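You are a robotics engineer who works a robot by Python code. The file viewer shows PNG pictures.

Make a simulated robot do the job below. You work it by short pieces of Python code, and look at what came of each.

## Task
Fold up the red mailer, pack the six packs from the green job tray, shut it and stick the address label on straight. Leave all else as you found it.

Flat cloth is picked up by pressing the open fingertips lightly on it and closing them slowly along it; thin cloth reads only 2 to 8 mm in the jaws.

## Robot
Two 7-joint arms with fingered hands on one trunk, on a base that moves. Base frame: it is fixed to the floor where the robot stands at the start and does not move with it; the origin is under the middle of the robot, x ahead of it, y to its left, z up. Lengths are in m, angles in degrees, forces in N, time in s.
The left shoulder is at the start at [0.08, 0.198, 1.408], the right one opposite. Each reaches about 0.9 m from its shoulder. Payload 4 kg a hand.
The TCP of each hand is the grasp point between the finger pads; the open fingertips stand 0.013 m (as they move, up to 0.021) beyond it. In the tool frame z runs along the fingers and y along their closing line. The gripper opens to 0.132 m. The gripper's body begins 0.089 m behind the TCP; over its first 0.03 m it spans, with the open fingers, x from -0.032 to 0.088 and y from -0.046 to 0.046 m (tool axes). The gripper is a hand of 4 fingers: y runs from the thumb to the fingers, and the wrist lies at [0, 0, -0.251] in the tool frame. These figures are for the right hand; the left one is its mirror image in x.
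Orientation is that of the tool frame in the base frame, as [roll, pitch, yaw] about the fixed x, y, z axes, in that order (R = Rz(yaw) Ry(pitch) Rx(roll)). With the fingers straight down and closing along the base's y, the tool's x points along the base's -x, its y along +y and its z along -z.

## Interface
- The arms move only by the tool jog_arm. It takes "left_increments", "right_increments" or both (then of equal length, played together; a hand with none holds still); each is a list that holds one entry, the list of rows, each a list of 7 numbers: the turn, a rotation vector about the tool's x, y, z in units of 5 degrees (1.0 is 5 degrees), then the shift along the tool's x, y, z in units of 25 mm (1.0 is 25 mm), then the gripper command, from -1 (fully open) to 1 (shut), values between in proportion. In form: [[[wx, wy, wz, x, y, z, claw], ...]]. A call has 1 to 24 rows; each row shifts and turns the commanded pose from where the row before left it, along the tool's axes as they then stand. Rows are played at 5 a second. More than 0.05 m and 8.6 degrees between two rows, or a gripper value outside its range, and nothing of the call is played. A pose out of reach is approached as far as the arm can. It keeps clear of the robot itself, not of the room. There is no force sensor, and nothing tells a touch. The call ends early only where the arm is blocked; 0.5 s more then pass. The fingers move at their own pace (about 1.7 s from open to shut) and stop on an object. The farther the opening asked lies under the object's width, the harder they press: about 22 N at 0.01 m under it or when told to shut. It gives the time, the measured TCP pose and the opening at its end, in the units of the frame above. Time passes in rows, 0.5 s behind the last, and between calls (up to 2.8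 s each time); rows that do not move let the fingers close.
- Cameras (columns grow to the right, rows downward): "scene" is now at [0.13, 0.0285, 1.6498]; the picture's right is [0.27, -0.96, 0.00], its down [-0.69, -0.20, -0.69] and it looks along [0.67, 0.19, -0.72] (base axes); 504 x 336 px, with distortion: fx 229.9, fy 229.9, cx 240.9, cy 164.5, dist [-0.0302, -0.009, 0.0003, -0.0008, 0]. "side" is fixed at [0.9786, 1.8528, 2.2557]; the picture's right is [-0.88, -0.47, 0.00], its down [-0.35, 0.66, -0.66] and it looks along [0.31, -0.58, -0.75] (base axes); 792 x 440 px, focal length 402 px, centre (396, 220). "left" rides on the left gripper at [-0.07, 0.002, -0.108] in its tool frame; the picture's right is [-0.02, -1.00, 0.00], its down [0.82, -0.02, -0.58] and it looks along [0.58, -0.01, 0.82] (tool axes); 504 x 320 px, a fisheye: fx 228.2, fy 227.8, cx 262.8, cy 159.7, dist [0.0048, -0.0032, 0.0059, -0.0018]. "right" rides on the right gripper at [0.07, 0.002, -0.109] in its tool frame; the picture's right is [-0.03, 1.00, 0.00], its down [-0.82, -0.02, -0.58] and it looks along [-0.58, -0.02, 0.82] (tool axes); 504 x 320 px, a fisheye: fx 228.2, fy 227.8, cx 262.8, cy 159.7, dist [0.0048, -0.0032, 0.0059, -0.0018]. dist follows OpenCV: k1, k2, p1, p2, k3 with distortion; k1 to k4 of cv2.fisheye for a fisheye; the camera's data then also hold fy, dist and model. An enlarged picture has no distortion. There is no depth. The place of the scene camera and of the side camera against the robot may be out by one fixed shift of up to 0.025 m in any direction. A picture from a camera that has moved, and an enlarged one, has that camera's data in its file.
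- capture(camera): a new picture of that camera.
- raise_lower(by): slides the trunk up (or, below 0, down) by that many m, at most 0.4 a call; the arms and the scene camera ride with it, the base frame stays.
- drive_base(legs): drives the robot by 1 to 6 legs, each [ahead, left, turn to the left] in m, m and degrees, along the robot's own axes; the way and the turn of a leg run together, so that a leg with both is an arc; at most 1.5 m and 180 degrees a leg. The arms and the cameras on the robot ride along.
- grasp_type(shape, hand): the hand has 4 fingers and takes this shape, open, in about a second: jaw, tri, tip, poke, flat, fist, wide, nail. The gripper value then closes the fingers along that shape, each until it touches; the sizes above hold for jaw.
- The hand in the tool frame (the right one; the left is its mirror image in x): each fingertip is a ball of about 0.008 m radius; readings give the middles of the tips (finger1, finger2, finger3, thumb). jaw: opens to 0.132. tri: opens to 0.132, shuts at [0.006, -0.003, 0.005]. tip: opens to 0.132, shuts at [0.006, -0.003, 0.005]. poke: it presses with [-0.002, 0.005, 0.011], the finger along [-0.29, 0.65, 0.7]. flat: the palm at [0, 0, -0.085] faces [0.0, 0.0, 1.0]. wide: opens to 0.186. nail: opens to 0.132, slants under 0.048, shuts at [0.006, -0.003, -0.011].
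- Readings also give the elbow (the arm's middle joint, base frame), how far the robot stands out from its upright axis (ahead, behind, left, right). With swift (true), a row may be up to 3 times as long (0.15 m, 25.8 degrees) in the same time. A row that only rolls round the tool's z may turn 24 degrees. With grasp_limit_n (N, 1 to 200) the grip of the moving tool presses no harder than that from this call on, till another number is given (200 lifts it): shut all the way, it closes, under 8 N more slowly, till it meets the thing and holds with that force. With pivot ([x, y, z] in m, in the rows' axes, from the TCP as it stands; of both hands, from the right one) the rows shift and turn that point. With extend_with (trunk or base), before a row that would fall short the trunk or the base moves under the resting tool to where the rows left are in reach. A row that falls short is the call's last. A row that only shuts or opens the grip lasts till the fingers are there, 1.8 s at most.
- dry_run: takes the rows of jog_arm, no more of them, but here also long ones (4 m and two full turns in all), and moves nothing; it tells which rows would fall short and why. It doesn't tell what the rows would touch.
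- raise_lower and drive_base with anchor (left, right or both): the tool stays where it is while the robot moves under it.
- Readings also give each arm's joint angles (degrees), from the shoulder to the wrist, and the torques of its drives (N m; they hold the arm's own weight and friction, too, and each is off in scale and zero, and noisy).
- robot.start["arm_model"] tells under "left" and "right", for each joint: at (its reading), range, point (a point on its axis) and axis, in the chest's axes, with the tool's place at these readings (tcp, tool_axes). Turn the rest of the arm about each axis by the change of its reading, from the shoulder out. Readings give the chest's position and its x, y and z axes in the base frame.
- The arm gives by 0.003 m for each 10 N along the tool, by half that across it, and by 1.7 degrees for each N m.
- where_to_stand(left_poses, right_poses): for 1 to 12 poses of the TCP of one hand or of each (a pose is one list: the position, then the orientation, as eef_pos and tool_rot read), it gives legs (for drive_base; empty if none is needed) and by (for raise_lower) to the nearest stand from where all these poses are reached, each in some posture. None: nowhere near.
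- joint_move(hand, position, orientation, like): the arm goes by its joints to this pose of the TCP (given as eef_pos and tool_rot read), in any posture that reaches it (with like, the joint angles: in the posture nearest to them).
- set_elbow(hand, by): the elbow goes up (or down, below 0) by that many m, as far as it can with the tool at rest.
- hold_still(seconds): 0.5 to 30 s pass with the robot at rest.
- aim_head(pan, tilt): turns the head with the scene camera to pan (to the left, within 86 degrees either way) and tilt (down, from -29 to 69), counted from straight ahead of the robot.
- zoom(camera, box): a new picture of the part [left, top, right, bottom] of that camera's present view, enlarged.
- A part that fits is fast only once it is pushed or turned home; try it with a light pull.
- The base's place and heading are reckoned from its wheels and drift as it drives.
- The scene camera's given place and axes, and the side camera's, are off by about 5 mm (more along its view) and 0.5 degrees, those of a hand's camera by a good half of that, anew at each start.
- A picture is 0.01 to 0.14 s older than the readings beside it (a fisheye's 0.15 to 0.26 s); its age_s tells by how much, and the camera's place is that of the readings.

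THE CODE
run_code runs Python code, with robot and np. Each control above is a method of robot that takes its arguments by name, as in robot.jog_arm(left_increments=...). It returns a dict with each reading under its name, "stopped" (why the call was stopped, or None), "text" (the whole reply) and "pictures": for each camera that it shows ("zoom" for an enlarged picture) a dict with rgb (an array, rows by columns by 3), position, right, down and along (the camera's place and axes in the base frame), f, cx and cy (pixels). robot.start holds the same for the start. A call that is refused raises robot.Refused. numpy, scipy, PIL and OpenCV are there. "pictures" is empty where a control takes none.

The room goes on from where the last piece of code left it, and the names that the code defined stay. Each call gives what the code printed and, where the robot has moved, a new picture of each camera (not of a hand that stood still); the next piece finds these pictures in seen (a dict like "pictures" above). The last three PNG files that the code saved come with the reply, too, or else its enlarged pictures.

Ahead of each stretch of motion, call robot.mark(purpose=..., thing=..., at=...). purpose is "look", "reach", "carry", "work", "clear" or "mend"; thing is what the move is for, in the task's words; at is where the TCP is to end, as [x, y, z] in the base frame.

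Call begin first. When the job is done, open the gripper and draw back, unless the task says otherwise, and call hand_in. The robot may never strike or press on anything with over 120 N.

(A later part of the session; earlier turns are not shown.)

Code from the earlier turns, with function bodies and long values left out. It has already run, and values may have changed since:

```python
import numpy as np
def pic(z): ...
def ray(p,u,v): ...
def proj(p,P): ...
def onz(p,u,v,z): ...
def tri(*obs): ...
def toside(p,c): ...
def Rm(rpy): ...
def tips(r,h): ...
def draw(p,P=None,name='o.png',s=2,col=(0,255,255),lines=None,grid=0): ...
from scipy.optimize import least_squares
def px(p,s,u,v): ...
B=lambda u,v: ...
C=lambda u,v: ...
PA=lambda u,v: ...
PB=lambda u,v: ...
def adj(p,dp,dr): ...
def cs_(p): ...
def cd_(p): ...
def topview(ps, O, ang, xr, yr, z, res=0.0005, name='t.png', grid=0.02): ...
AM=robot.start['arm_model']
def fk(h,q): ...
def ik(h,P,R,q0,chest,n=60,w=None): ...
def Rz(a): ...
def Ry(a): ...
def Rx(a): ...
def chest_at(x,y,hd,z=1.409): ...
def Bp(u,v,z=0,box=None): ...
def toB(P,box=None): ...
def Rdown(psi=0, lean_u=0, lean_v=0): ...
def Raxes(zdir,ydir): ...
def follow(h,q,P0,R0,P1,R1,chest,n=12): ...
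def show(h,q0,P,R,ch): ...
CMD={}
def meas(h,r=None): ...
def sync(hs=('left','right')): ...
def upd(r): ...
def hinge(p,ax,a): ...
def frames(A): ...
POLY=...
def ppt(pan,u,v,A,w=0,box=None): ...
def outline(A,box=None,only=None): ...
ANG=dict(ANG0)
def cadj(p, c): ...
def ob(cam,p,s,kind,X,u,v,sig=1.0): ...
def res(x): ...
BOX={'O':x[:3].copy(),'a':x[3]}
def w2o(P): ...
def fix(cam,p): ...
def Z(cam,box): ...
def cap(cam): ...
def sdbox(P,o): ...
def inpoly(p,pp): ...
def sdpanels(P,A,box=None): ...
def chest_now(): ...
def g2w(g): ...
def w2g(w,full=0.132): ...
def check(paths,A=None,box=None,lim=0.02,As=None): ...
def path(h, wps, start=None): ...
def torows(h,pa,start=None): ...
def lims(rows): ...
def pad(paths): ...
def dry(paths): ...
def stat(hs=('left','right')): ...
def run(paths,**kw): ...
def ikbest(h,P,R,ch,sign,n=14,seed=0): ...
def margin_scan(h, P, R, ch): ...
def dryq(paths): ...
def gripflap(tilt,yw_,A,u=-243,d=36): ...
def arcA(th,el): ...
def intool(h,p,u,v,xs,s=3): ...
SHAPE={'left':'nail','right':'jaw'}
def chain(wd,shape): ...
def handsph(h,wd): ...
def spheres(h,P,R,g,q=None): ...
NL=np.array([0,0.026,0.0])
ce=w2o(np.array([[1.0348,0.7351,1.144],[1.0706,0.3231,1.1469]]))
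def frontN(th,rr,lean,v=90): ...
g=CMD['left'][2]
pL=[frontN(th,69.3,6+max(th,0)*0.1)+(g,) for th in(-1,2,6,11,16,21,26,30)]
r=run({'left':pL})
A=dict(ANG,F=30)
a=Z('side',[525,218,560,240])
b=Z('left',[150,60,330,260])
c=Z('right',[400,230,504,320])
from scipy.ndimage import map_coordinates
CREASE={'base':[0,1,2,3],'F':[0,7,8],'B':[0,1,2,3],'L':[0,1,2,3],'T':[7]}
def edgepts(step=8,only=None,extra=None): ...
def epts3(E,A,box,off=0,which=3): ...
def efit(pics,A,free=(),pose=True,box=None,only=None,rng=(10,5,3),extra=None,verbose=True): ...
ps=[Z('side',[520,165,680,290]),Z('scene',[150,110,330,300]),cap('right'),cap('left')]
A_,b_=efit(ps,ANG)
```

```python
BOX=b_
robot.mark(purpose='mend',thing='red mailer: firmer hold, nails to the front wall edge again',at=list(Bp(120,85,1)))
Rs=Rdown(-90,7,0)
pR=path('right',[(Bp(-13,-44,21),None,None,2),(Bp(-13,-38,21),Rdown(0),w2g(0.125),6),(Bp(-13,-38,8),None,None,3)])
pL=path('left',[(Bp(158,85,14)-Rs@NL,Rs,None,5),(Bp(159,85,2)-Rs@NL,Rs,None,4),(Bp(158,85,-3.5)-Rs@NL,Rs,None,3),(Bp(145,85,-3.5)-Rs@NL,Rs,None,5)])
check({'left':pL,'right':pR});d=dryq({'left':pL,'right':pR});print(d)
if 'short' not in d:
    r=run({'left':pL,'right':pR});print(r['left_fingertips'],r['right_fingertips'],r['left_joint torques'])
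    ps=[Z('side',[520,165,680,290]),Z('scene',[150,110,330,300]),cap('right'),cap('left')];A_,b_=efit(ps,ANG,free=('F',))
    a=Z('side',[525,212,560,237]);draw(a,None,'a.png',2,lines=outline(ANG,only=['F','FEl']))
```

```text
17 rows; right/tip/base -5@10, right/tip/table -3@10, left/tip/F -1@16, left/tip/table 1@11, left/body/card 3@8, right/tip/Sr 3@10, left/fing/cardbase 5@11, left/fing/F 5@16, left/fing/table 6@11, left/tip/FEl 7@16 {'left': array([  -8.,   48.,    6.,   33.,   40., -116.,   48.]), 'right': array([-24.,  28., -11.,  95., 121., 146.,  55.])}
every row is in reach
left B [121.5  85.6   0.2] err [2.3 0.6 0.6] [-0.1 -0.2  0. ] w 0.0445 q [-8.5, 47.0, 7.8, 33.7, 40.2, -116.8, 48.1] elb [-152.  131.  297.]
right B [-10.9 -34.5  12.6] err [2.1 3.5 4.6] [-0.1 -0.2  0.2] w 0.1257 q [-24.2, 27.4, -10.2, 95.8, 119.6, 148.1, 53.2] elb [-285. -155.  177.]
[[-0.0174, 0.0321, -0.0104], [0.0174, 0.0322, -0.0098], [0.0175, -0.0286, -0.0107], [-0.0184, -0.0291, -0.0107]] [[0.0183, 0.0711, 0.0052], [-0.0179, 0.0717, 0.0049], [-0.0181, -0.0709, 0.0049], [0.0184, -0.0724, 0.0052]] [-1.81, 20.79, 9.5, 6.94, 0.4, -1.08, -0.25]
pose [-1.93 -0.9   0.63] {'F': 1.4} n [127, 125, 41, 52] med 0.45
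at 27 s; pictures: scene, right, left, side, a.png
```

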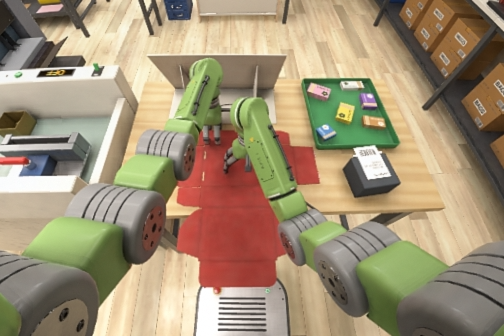

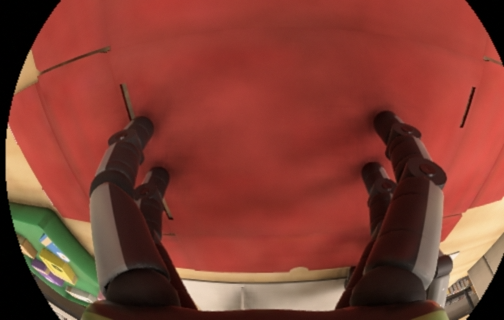

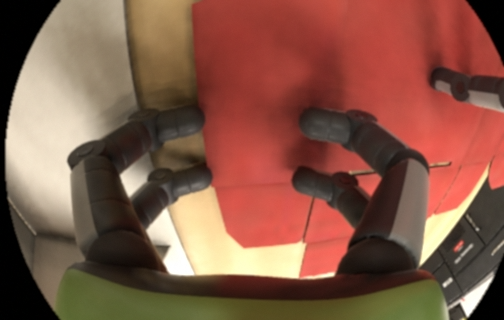

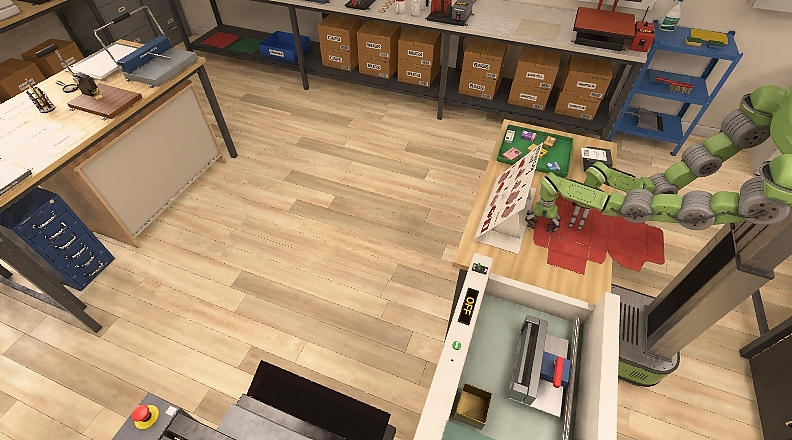

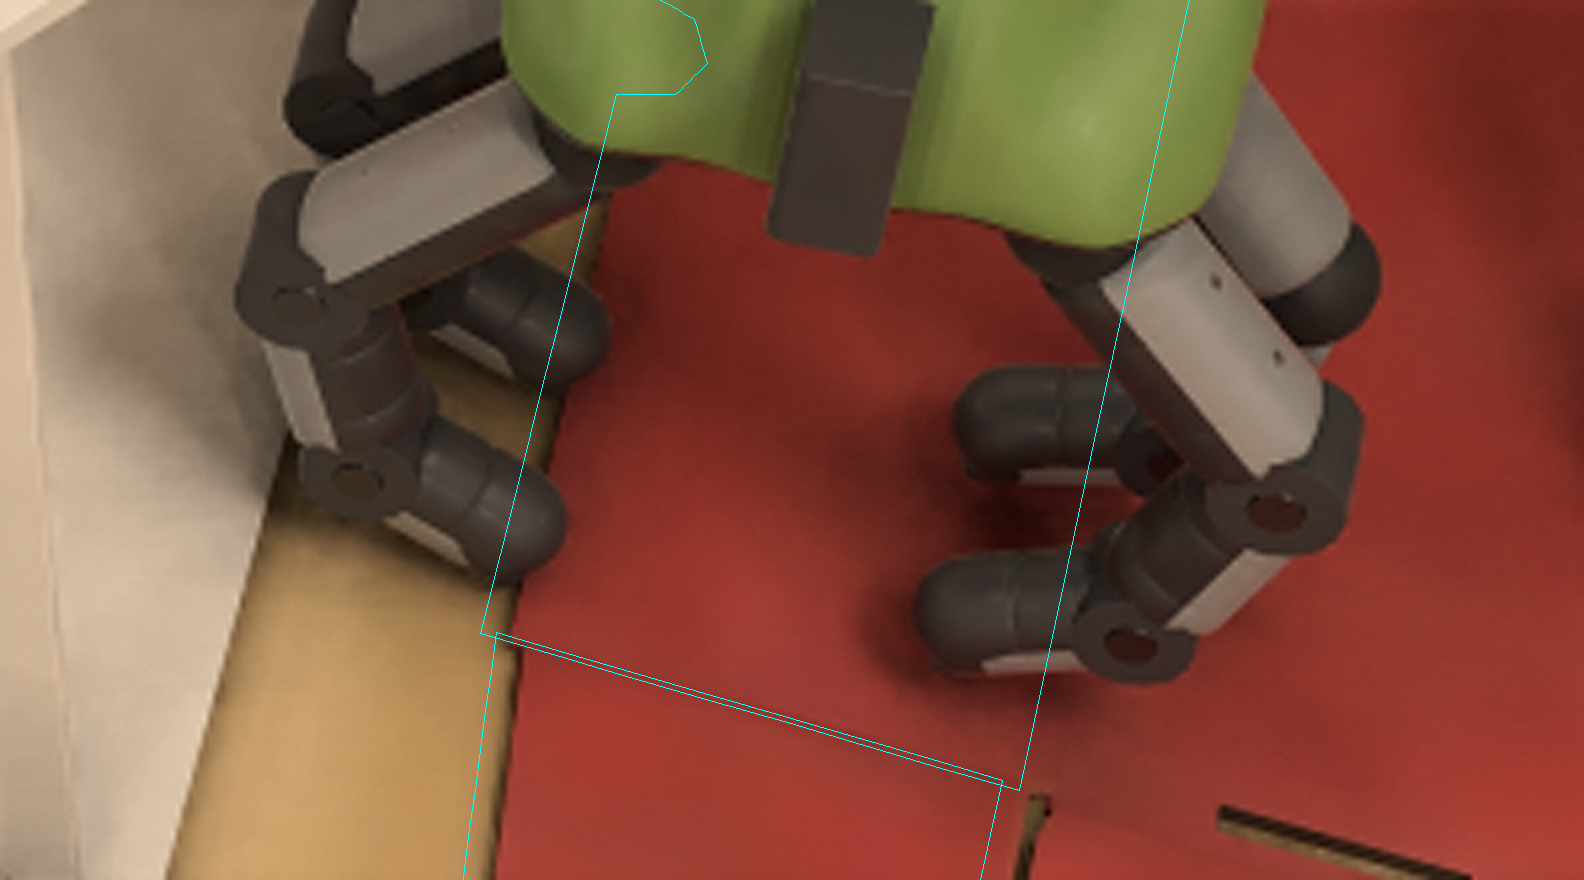

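```python
robot.mark(purpose='work',thing='red mailer: lift the front wall',at=list(Bp(118,85,10)))
pR=path('right',[(Bp(-13,-38,4),None,None,2)])
pL=path('left',[(Bp(145,85,-3.5)-Rs@NL,Rs,None,1),(Bp(143.5,85,-2)-Rs@NL,Rs,None,2),(Bp(143,85,7)-Rs@NL,Rs,None,4)])
r=run({'left':pL,'right':pR});print(r['left_fingertips'],r['right_fingertips'],r['left_joint torques'])
ps=[Z('side',[520,165,680,290]),Z('scene',[150,110,330,300]),cap('right'),cap('left')];A_,b_=efit(ps,ANG,free=('F',),box=b_)
a=Z('side',[525,212,560,237]);draw(a,None,'a.png',2,lines=outline(ANG,b_,only=['F','FEl']))
```

```text
left B [118.   84.7  11.5] err [ 0.8 -0.3  1.4] [-0.1 -0.3  0.2] w 0.0417 q [-8.4, 45.0, 10.7, 35.0, 42.1, -120.2, 50.3] elb [-155.  133.  295.]
right B [-10.5 -34.2  12.6] err [2.5 3.8 8.6] [ 0.  -0.1  0.1] w 0.1254 q [-24.1, 27.8, -10.3, 95.2, 119.8, 147.9, 53.4] elb [-285. -155.  179.]
[[-0.0179, 0.0312, -0.0096], [0.0184, 0.0287, -0.0109], [0.0175, -0.0286, -0.0107], [-0.0184, -0.0291, -0.0107]] [[0.0179, 0.0716, 0.0049], [-0.0177, 0.0707, 0.0049], [-0.0181, -0.0709, 0.0049], [0.0176, -0.0707, 0.0056]] [-2.4, 20.12, 10.28, 7.78, 0.66, -1.32, -0.33]
pose [-2.56  0.15  1.12] {'F': 6.8} n [122, 123, 52, 46] med 0.58
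at 29 s; pictures: scene, left, side, a.png
```

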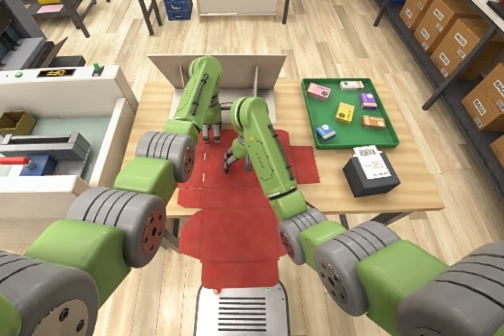

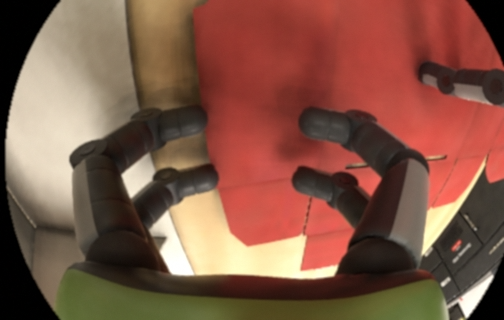

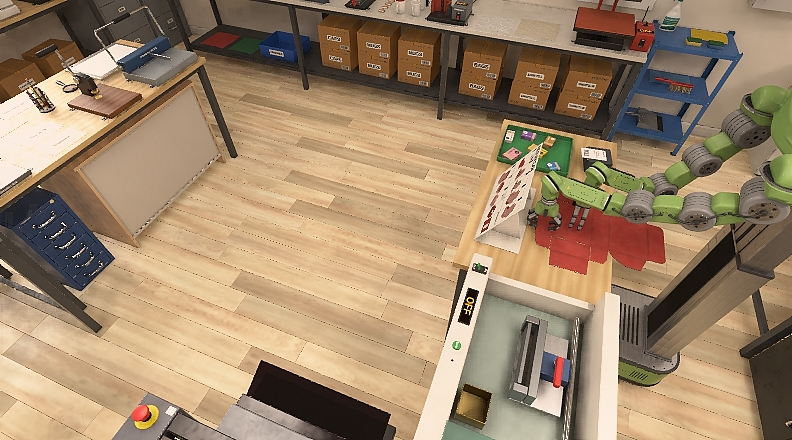

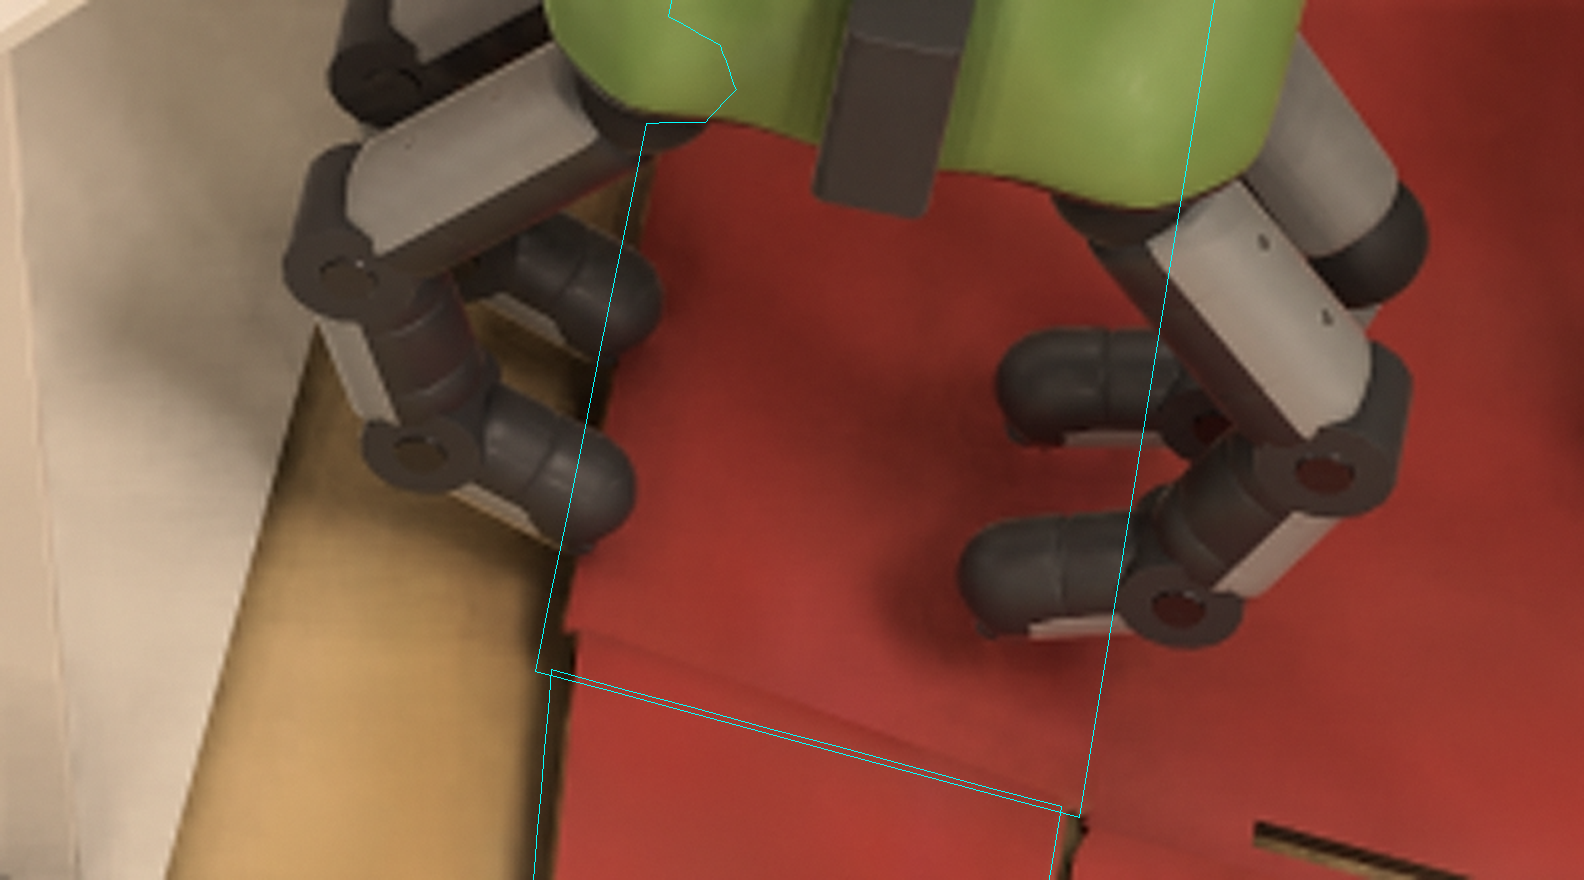

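```python
bo=BOX;BOX=b_;dyaw=bo['a']-BOX['a']
NL0=np.array([-0.018,0.026,0.0])
P,R,g=CMD['left'];n0=toB(P+R@NL0);print(n0,np.hypot(n0[0]-80,n0[2]+1))
def frontN(th,rr,lean,v):
    R=Rdown(-90+dyaw,lean,0);t=np.radians(th);return Bp(80+rr*np.cos(t),v,-1+rr*np.sin(t))-R@NL0,R
ths=[10,15,21,28,35,42,49,55,61,65]
pL=[frontN(th,np.interp(th,[7,15,35,65],[69.5,67.8,66.5,66]),np.interp(th,[7,20,45,65],[7,9.5,13.5,18]),n0[1])+(g,) for th in ths]
print([round(toB(P-0.251*R[:,2],bo)[0]) for P,R,_ in pL])
robot.mark(purpose='work',thing='red mailer: fold the front wall up',at=list(pL[-1][0]))
d=dryq({'left':pL});print(d)
if 'short' not in d:
    r=run({'left':pL});print(r['left_fingertips'],r['left_joint torques'])
    ps=[Z('side',[520,165,680,290]),Z('scene',[150,110,330,300]),cap('right'),cap('left')];A_,b_=efit(ps,dict(ANG,F=60),free=('F',))
    a=Z('side',[520,185,590,240]);draw(a,None,'a.png',2,lines=outline(A_,b_,only=['F','FEl','FEr']))
```

```text
[149.5014  63.2325   7.    ] 69.96029011138484
[149, 151, 153, 154, 154, 154, 154, 155, 154, 154]
every row is in reach
left B [83.1 81.9 65.6] err [-0.6 -0.2 -1. ] [ 0.1 -0.2 -0.1] w 0.0401 q [-8.4, 42.2, 26.1, 25.5, 61.1, -145.0, 67.4] elb [-143.  135.  323.]
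[[-0.0183, 0.0274, -0.0118], [0.0184, 0.0287, -0.0109], [0.0175, -0.0286, -0.0107], [-0.0184, -0.0291, -0.0107]] [-1.09, 23.91, 12.51, 9.46, 0.04, -0.18, -0.27]
pose [-0.01  0.21  0.16] {'F': 9.3} n [117, 115, 20, 23] med 0.65
at 32 s; pictures: scene, left, side, a.png
```

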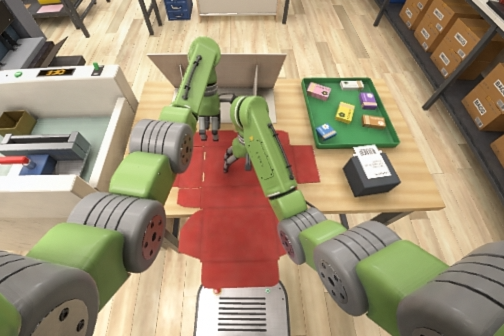

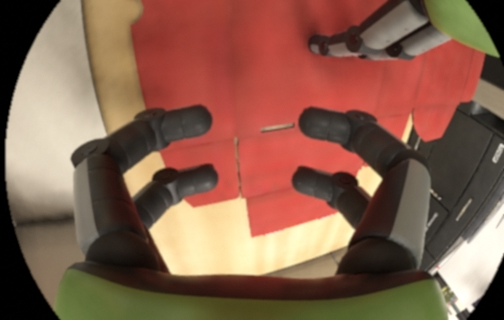

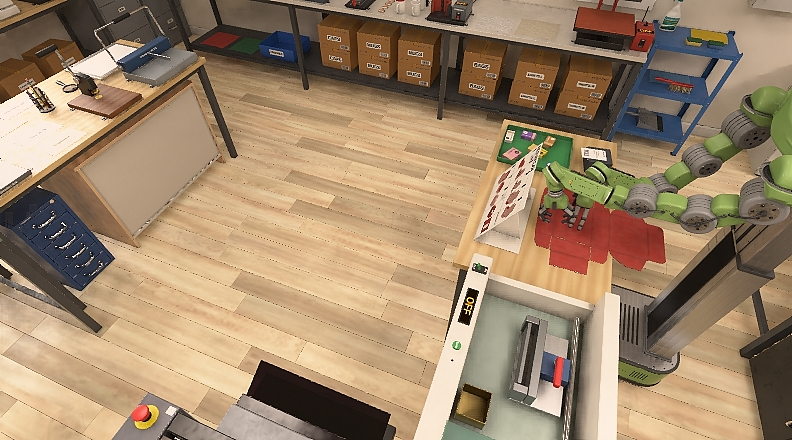

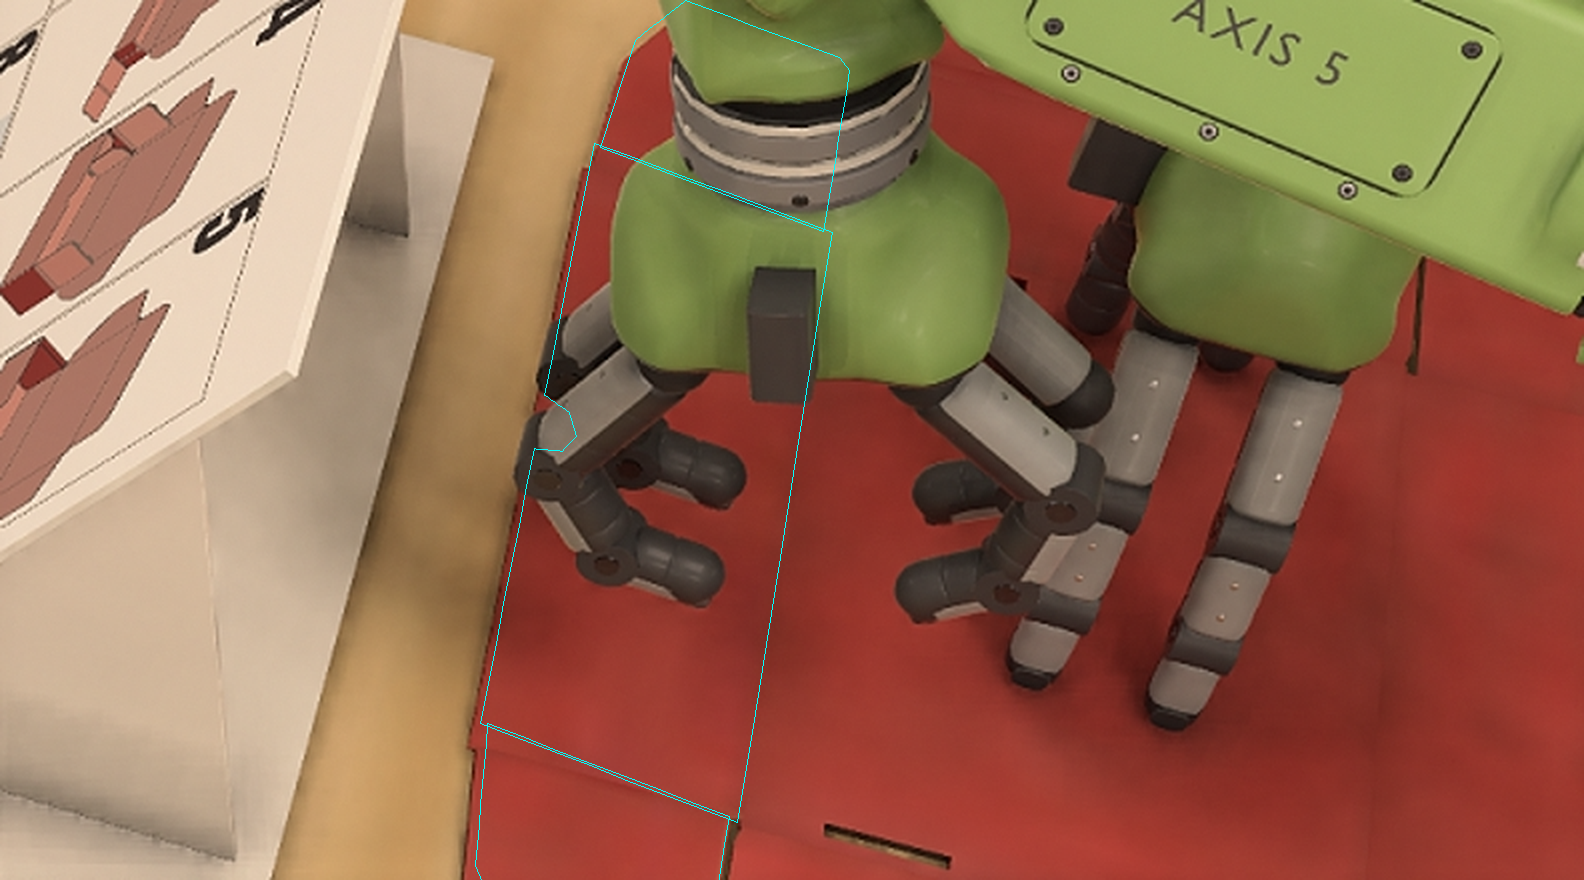

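```python
ps=[Z('side',[520,165,680,290]),Z('scene',[150,110,330,300]),cap('right'),cap('left')];A_,b_=efit(ps,ANG,free=('F','L','B'));BOX=b_
te=toB(w2o(np.array([[0.625,0.75,0.881],[0.738,-0.228,0.881]])));print('table edge',te,BOX)
print('card top',toB(ce))
ch=chest_now();print('shoulders',[toB(ch[0]+ch[1]@np.array(AM[h]['point'][1])) for h in('left','right')])
for u,v in((-235,-40),(-235,0),(-260,0)):
  for lu,lv in((0,0),(-12,0),(-12,-12),(-25,-10),(0,-20)):
    R=Rdown(0,lu,lv)
    pR=path('right',[(Bp(-30,-38,40),None,None,2),(Bp(u,v,35),R,w2g(0.05),8),(Bp(u,v,-10),None,None,3)])
    print(u,v,lu,lv,margin_scan('right',pR[-1][0],R,ch),dryq({'right':pR})[:130])
```

```text
pose [-0.19 -0.39  0.15] {'F': 0.3, 'L': 0.3, 'B': -0.7} n [163, 135, 50, 49] med 0.42
table edge [[-167.3476  319.5579   -2.7   ]
 [-173.0201 -664.9323   -2.7   ]] {'O': array([0.825 , 0.4542, 0.8821]), 'a': 7.2693406919469075}
card top [[ 237.6708  255.3855  260.3   ]
 [ 223.5639 -157.9263  263.2   ]]
shoulders [array([-420.986 ,  189.7826,  476.2397]), array([-437.4036, -204.8903,  476.0187])]
-235 -40 0 0 (96, 116) every row is in reach
-235 -40 -12 0 (87, 106) every row is in reach
-235 -40 -12 -12 (79, 93) every row is in reach
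-235 -40 -25 -10 (71, 80) every row is in reach
-235 -40 0 -20 (87, 103) every row is in reach
-235 0 0 0 (97, 116) every row is in reach
-235 0 -12 0 (88, 108) every row is in reach
-235 0 -12 -12 (78, 95) every row is in reach
-235 0 -25 -10 (72, 85) every row is in reach
-235 0 0 -20 (83, 101) every row is in reach
-260 0 0 0 (96, 116) every row is in reach
-260 0 -12 0 (88, 107) every row is in reach
-260 0 -12 -12 (79, 94) every row is in reach
-260 0 -25 -10 (75, 86) every row is in reach
-260 0 0 -20 (83, 99) every row is in reach
at 32 s; pictures: scene, side, 102_zoom.png, 103_zoom.png
```

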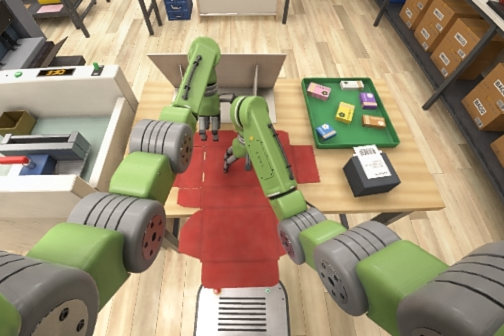

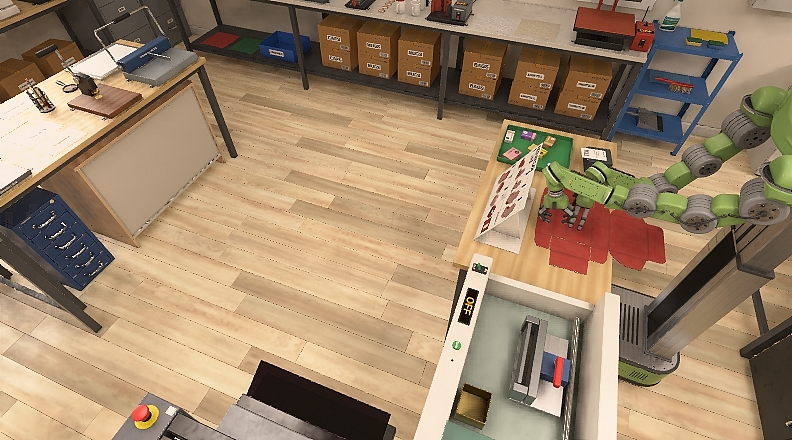

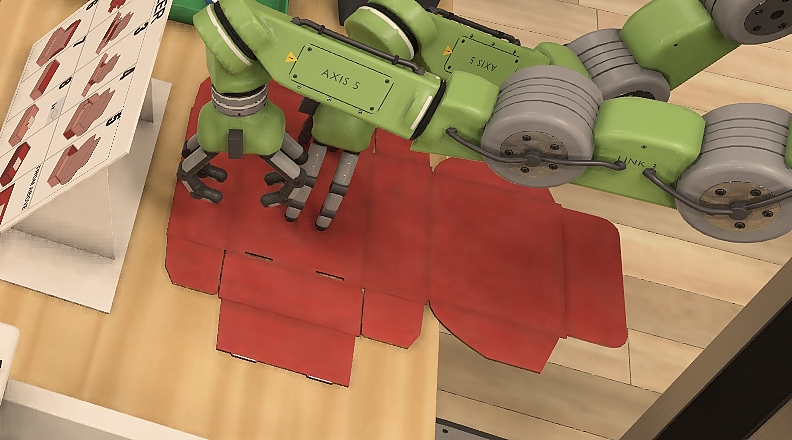

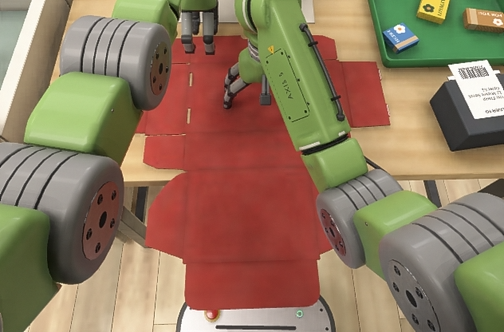

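```python
def Npose(u,v,z,lean): R=Rdown(-90,lean,0);return Bp(u,v,z)-R@NL,R
Rp=Rdown(0,-12,0)
pR=path('right',[(Bp(-18,-36,32),None,None,3),(Bp(-240,-25,32),Rp,w2g(0.05),10)])
pL=path('left',[Npose(116,70,58,16)+(None,2),Npose(154,8,14,5)+(None,8),Npose(158,0,1,4)+(None,3),Npose(157,0,-2.5,4)+(None,2)])
pL+=path('left',[Npose(145,0,-2.5,6)+(None,3),Npose(120,0,-2.5,13)+(None,4),Npose(97,0,-2.5,20)+(None,4)],start=pL[-1])
print([round(toB(P-0.251*R[:,2])[0]) for P,R,_ in pL])
check({'left':pL,'right':pR});d=dryq({'left':pL,'right':pR});print(d)
```

```text
[161, 160, 159, 158, 158, 157, 157, 155, 153, 150, 150, 150, 150, 149, 149, 148, 147, 145, 148, 149, 150, 151, 153, 155, 156, 158]
26 rows; left/IK -2@24, left/tip/F -2@25, left/fing/F 1@25, left/tip/table 1@25, right/tip/base 3@0, left/fing/table 3@25, right/tip/table 6@0, left/body/card 13@25 {'left': array([ -16.,   65.,   -9.,   22.,   46., -119.,   58.]), 'right': array([-54., -10.,  -7., 141., 103., 155.,  70.])}
left hand would fall short: row 24 (row 24: the arm is stretched; short by 0.004 m and 2.0 degrees; the last pose is in reach with the trunk moved by -0.05 m; with extend
at 32 s; pictures: scene, side
```

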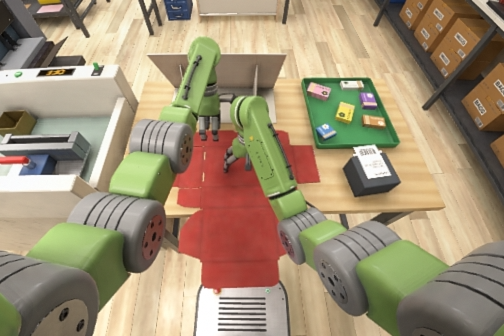

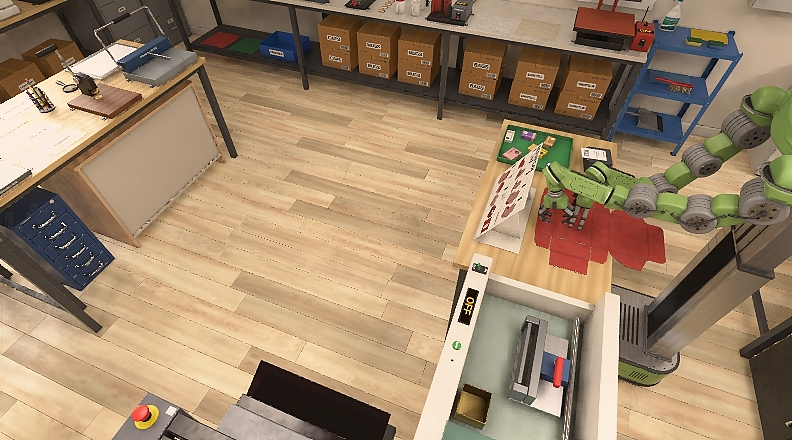

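```python
pL=path('left',[Npose(116,70,58,16)+(None,2),Npose(154,8,14,5)+(None,8),Npose(158,0,1,4)+(None,3),Npose(157,0,-2.5,4)+(None,2)])
pL+=path('left',[Npose(145,0,-2.5,6)+(None,3),Npose(120,0,-2.5,11)+(None,4),Npose(97,0,-2.5,15)+(None,4)],start=pL[-1])
d=dryq({'left':pL,'right':pR});print(d)
robot.mark(purpose='work',thing='red mailer: push it clear of the card',at=list(pL[-1][0]))
if 'short' not in d:
    r=run({'left':pL,'right':pR});print(r['left_fingertips'])
    ps=[Z('side',[520,165,690,295]),Z('scene',[150,110,330,320]),cap('right'),cap('left')];A_,b_=efit(ps,ANG,box={'O':Bp(-55,0),'a':BOX['a']},rng=(20,10,5,3))
    draw(ps[0],None,'a.png',2,lines=outline(ANG,b_))
```

```text
every row is in reach
left B [71.4 -1.   6. ] err [-0.4 -1.   1.8] [-0.1 -0.1 -0.1] w 0.0417 q [-16.8, 46.1, 12.3, 29.0, 49.7, -126.5, 64.4] elb [-152.   96.  299.]
right B [-240.2  -24.3   33.3] err [-0.2  0.7  1.3] [ 0.   0.2 -0.3] w 0.0492 q [-54.2, -11.1, -4.9, 140.1, 101.3, 157.3, 68.5] elb [-461. -239.  134.]
[[-0.0176, 0.0289, -0.0113], [0.0184, 0.0287, -0.0109], [0.0175, -0.0286, -0.0107], [-0.0184, -0.0291, -0.0107]]
pose [ 1.33 -0.48 -0.34] {} n [12, 15, 8, 1] med 0.62
at 38 s; pictures: scene, right, left, side, a.png
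```

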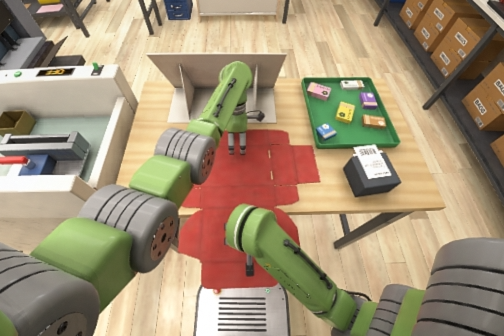

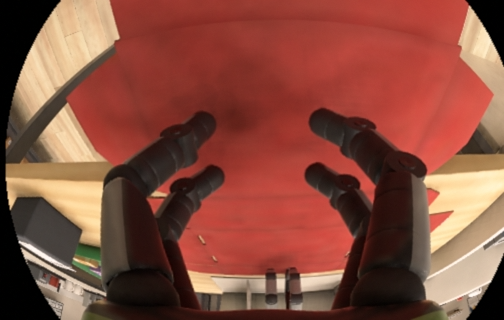

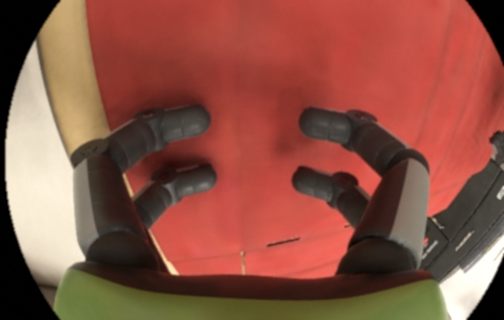

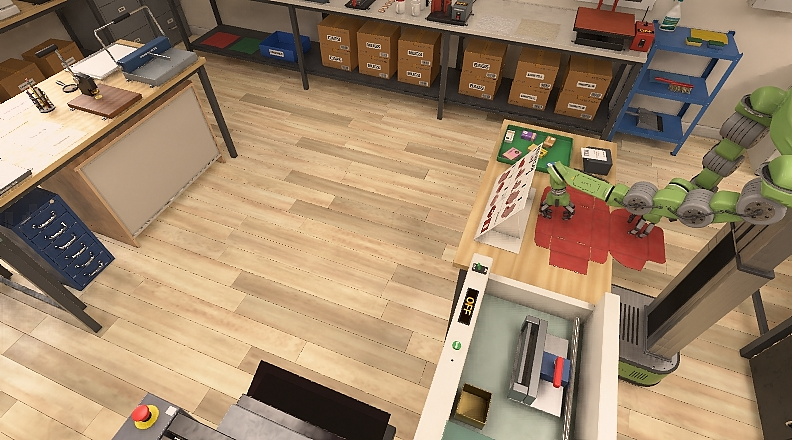

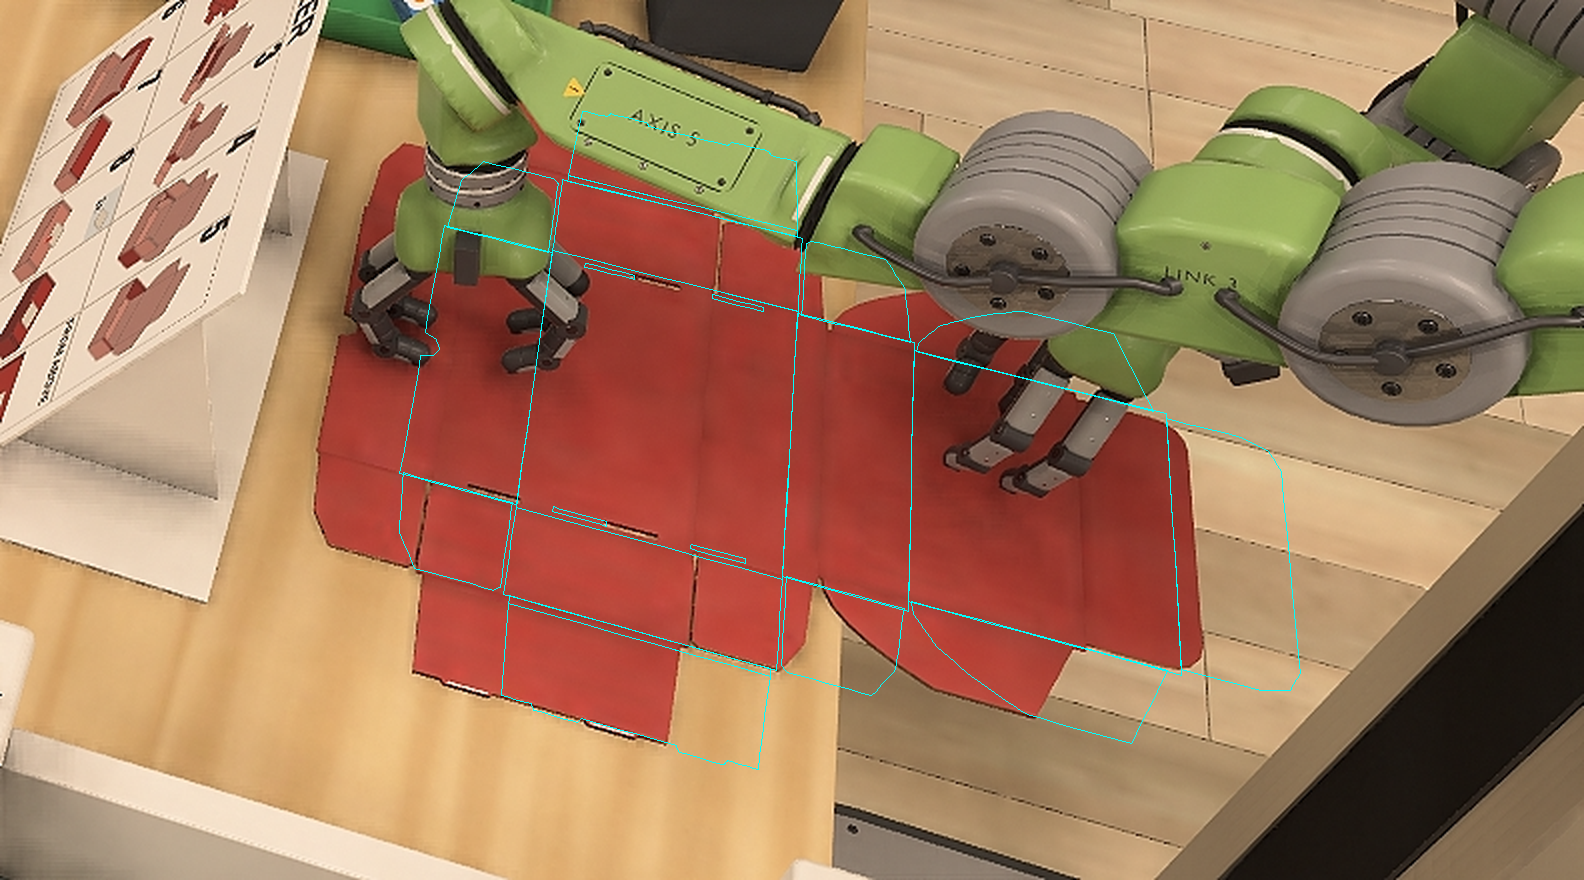

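```python
def run(paths,**kw):
    paths=pad(paths);n=len(next(iter(paths.values())));k=int(np.ceil(n/24));sz=int(np.ceil(n/k))
    for h,p in paths.items():
        rows=np.array(torows(h,p));a=np.linalg.norm(rows[:,:3],axis=1)*5;d=np.linalg.norm(rows[:,3:6],axis=1)*.025
        roll=np.linalg.norm(rows[:,:2],axis=1)<1e-4
        assert kw.get('swift') or (np.all((a<=8.55)|(roll&(a<23.9))) and d.max()<=0.0498),(h,np.round(a,1),np.round(d,3))
    for i in range(0,n,sz):
        r=upd(robot.jog_arm(**{h+'_increments':[torows(h,p[i:i+sz])] for h,p in paths.items()},**kw))
        for h,p in paths.items(): CMD[h]=list(p[min(i+sz,n)-1])
        if r['stopped']:
            print('STOPPED',i,r['stopped']);print(r['text'][:600]);break
    stat(tuple(paths));return r
def go(paths,chk=True,A=None,As=None,**kw):
    if chk:check(paths,A=A,As=As)
    d=dryq(paths)
    if 'short' in d: print(d);return None
    return run(paths,**kw)
robot.mark(purpose='reach',thing='red mailer: front wall edge',at=list(Bp(160,85,60)))
pL=path('left',[(Bp(85,10,35),Rdown(-90,7),None,2),(Bp(105,30,55),Rdown(-90),None,2),(Bp(125,55,60),Rdown(-180),None,5),(Bp(140,85,60),Rdown(-270),None,5)])
r=go({'left':pL})
r=upd(robot.grasp_type(shape='poke',hand='left'));print(r['left_fingertips'],r['left_gripper_width']);stat(('left',))
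a=Z('side',[520,180,590,240]);draw(a,tips(r,'left'),'a.png',2)
b=cap('left');draw(b,tips(r,'left'),'b.png',2)
```

```text
14 rows;  {'left': array([  -8.,   44.,    4.,   57.,   49., -132., -121.])}
Traceback (most recent call last):
  File "code36", line 21, in <module>
    r=go({'left':pL})
  File "code36", line 18, in go
    return run(paths,**kw)
  File "code36", line 9, in run
    r=upd(robot.jog_arm(**{h+'_increments':[torows(h,p[i:i+sz])] for h,p in paths.items()},**kw))
          ~~~~~~~~~~~~~^^^^^^^^^^^^^^^^^^^^^^^^^^^^^^^^^^^^^^^^^^^^^^^^^^^^^^^^^^^^^^^^^^^^^^^^^
Refused: row 5 steps farther than a row can; nothing moved
at 38 s; pictures: scene, side
```

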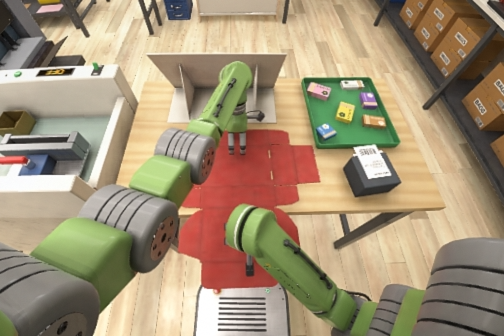

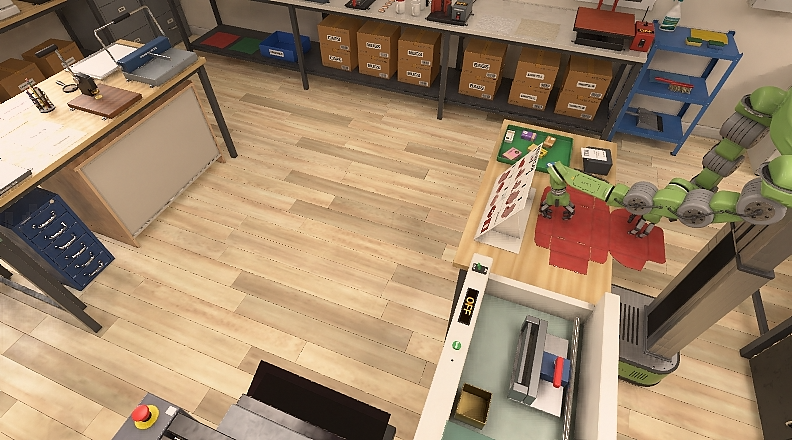

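```python
def run(paths,**kw):
    paths=pad(paths);n=len(next(iter(paths.values())));k=int(np.ceil(n/24));sz=int(np.ceil(n/k))
    for h,p in paths.items():
        a,d=lims(torows(h,p));m=3 if kw.get('swift') else 1;assert a<=8.55*m and d<=0.0498*m,(h,a,d)
    for i in range(0,n,sz):
        r=upd(robot.jog_arm(**{h+'_increments':[torows(h,p[i:i+sz])] for h,p in paths.items()},**kw))
        for h,p in paths.items(): CMD[h]=list(p[min(i+sz,n)-1])
        if r['stopped']:
            print('STOPPED',i,r['stopped']);print(r['text'][:600]);break
    stat(tuple(paths));return r
pL=path('left',[(Bp(85,10,35),Rdown(-92,7),None,2),(Bp(105,30,55),Rdown(-112),None,2),(Bp(125,55,60),Rdown(-190),None,5),(Bp(140,85,60),Rdown(-270),None,6)])
r=go({'left':pL},swift=True)
r=upd(robot.grasp_type(shape='poke',hand='left'));print(r['left_fingertips'],r['left_gripper_width']);stat(('left',))
a=Z('side',[520,180,590,240]);draw(a,tips(r,'left'),'a.png',2)
b=cap('left');draw(b,tips(r,'left'),'b.png',2)
```

```text
15 rows;  {'left': array([  -8.,   44.,    4.,   57.,   49., -133., -121.])}
left B [140.5  86.7  58.7] err [ 0.5  1.7 -1.3] [ 0.2 -0.  -0.2] w 0.0415 q [-8.3, 42.3, 6.3, 56.9, 48.9, -133.3, -120.4] elb [-160.  142.  268.]
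[[-0.0186, 0.0098, -0.0303], [0.0184, 0.0101, -0.0299], [0.0174, -0.0102, -0.03], [-0.0015, 0.0022, 0.0059]] 0.0002
left B [140.7  86.6  58.6] err [ 0.7  1.6 -1.4] [ 0.1 -0.  -0.1] w 0.0002 q [-8.3, 42.3, 6.3, 56.8, 49.1, -133.2, -120.3] elb [-161.  141.  268.]
at 44 s; pictures: scene, left, side, a.png, b.png
```

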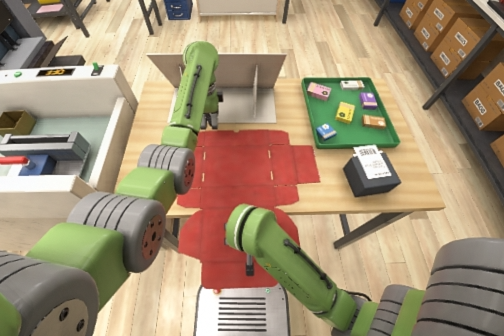

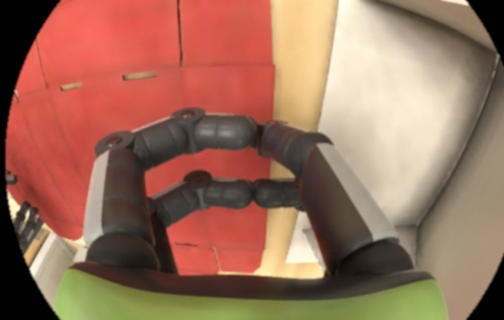

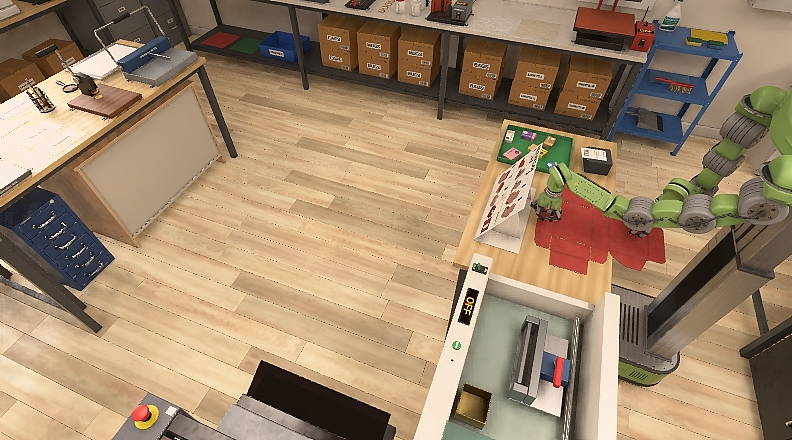

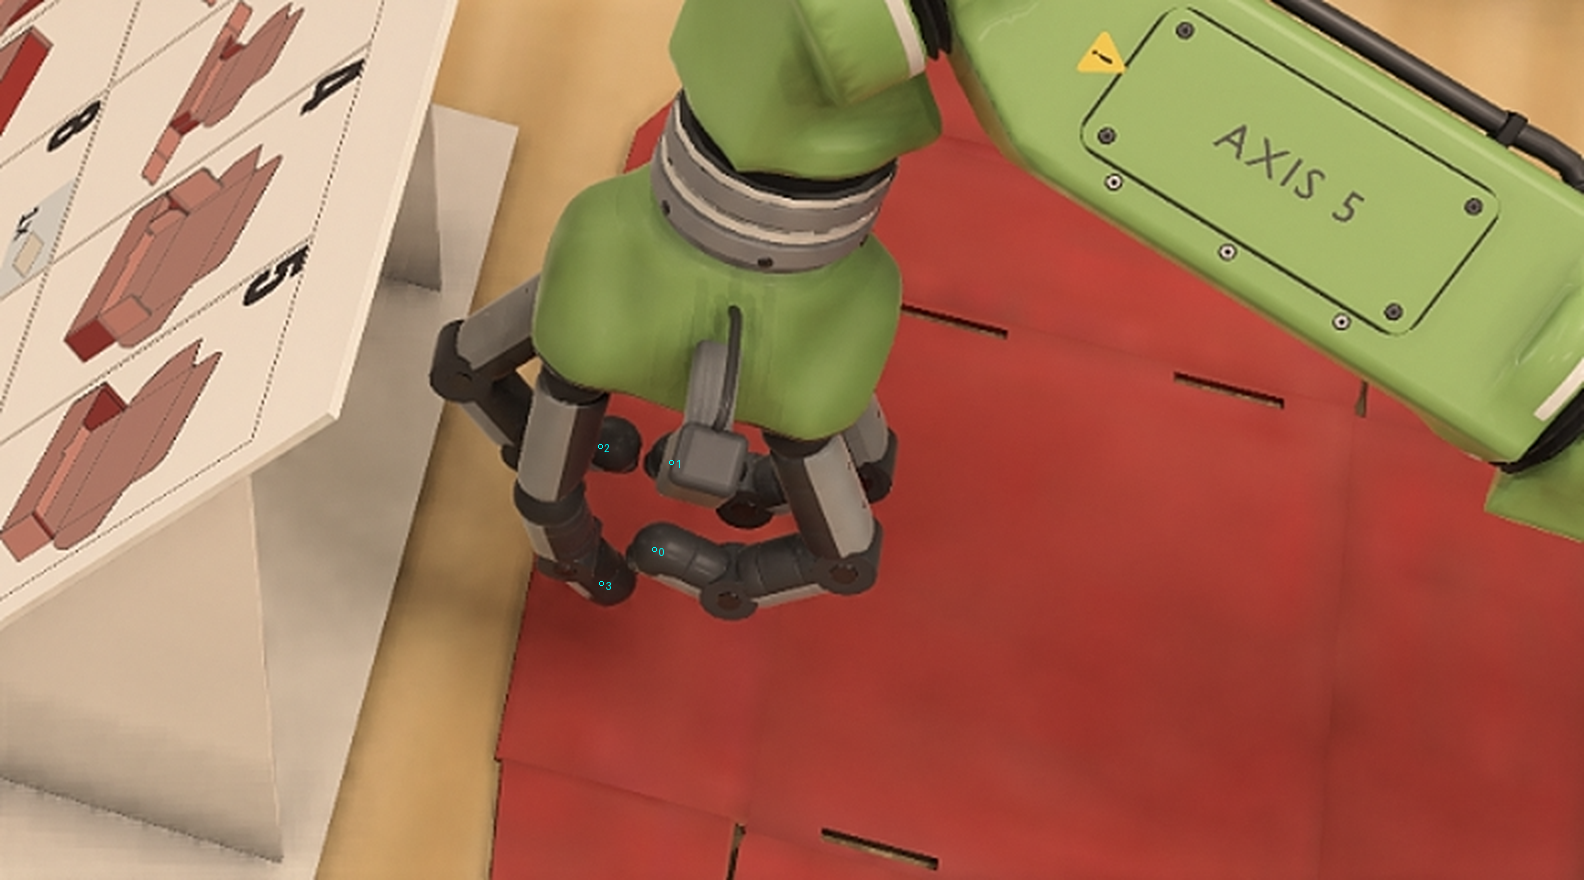

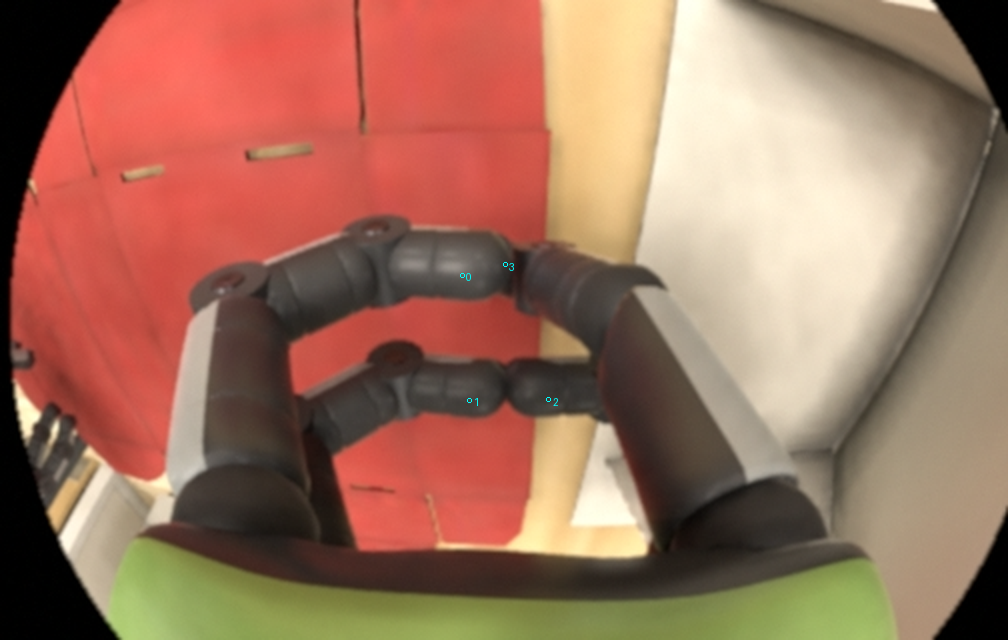

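```python
SHAPE['left']='poke'
_hs=handsph
def handsph(h,wd):
    if SHAPE[h]!='poke': return _hs(h,wd)
    S=[]
    for sx,sy in((1,1),(-1,1),(-1,-1)):
        for y,z,rr in((10,-30,8.5),(22,-29,8.5),(33,-28,9.5),(46,-39,9.5),(58,-50,10.5),(46,-70,10.5)):S.append([sx*18,sy*y,z,rr])
    S+=[[1.5,2.2,5.9,8.5],[5,-5.5,-2.3,8.5],[8.3,-13,-10.5,9.5],[11,-23,-24,9.5],[14,-33,-40,10.5],[16,-34,-65,10.5]]
    S=np.array(S)/1000
    if h=='left':S[:,0]*=-1
    B_=_hs(h,0.03);return np.vstack([S,B_[B_[:,2]<-0.1]])
PK={'left':np.array([-0.0015,0.0022,0.0059]),'right':np.array([0.0015,0.0022,0.0059])}
robot.mark(purpose='work',thing='red mailer: tip its front up, finger under the front wall',at=list(Bp(167,85,15)))
R=Rdown(-270)
pL=path('left',[(Bp(163,85,30)-R@PK['left'],R,None,3),(Bp(164.5,85,10.5)-R@PK['left'],R,None,3)])
pR=path('right',[(Bp(-240,-25,20),None,None,3),(Bp(-240,-25,14),None,None,3),(Bp(-239,-25,1),None,None,4)])
r=go({'left':pL,'right':pR})
a=Z('side',[520,165,690,295]);draw(a,None,'a.png',2,lines=outline(ANG))
b=cap('left');draw(b,None,'b.png',2,lines=outline(ANG))
```

```text
10 rows; right/tip/L -9@7, left/fing/card -7@5, right/fing/L 4@9, left/tip/table 5@5, left/tip/F 7@5, left/body/card 8@5 {'left': array([  -8.,   55.,   -5.,   41.,   36., -111., -134.]), 'right': array([-54., -12.,  -9., 137., 116., 141.,  83.])}
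left B [166.3  83.9  16.7] err [-0.4  0.4  0.3] [ 0.1 -0.  -0.1] w 0.0002 q [-8.1, 53.8, -4.0, 42.1, 36.6, -112.2, -133.0] elb [-138.  141.  294.]
right B [-237.4  -23.7    2.6] err [1.6 1.3 1.6] [-0.  -0.  -0.2] w 0.0492 q [-53.8, -11.6, -8.3, 137.5, 114.8, 141.7, 82.3] elb [-472. -249.  139.]
at 46 s; pictures: scene, right, left, side, a.png, b.png
```

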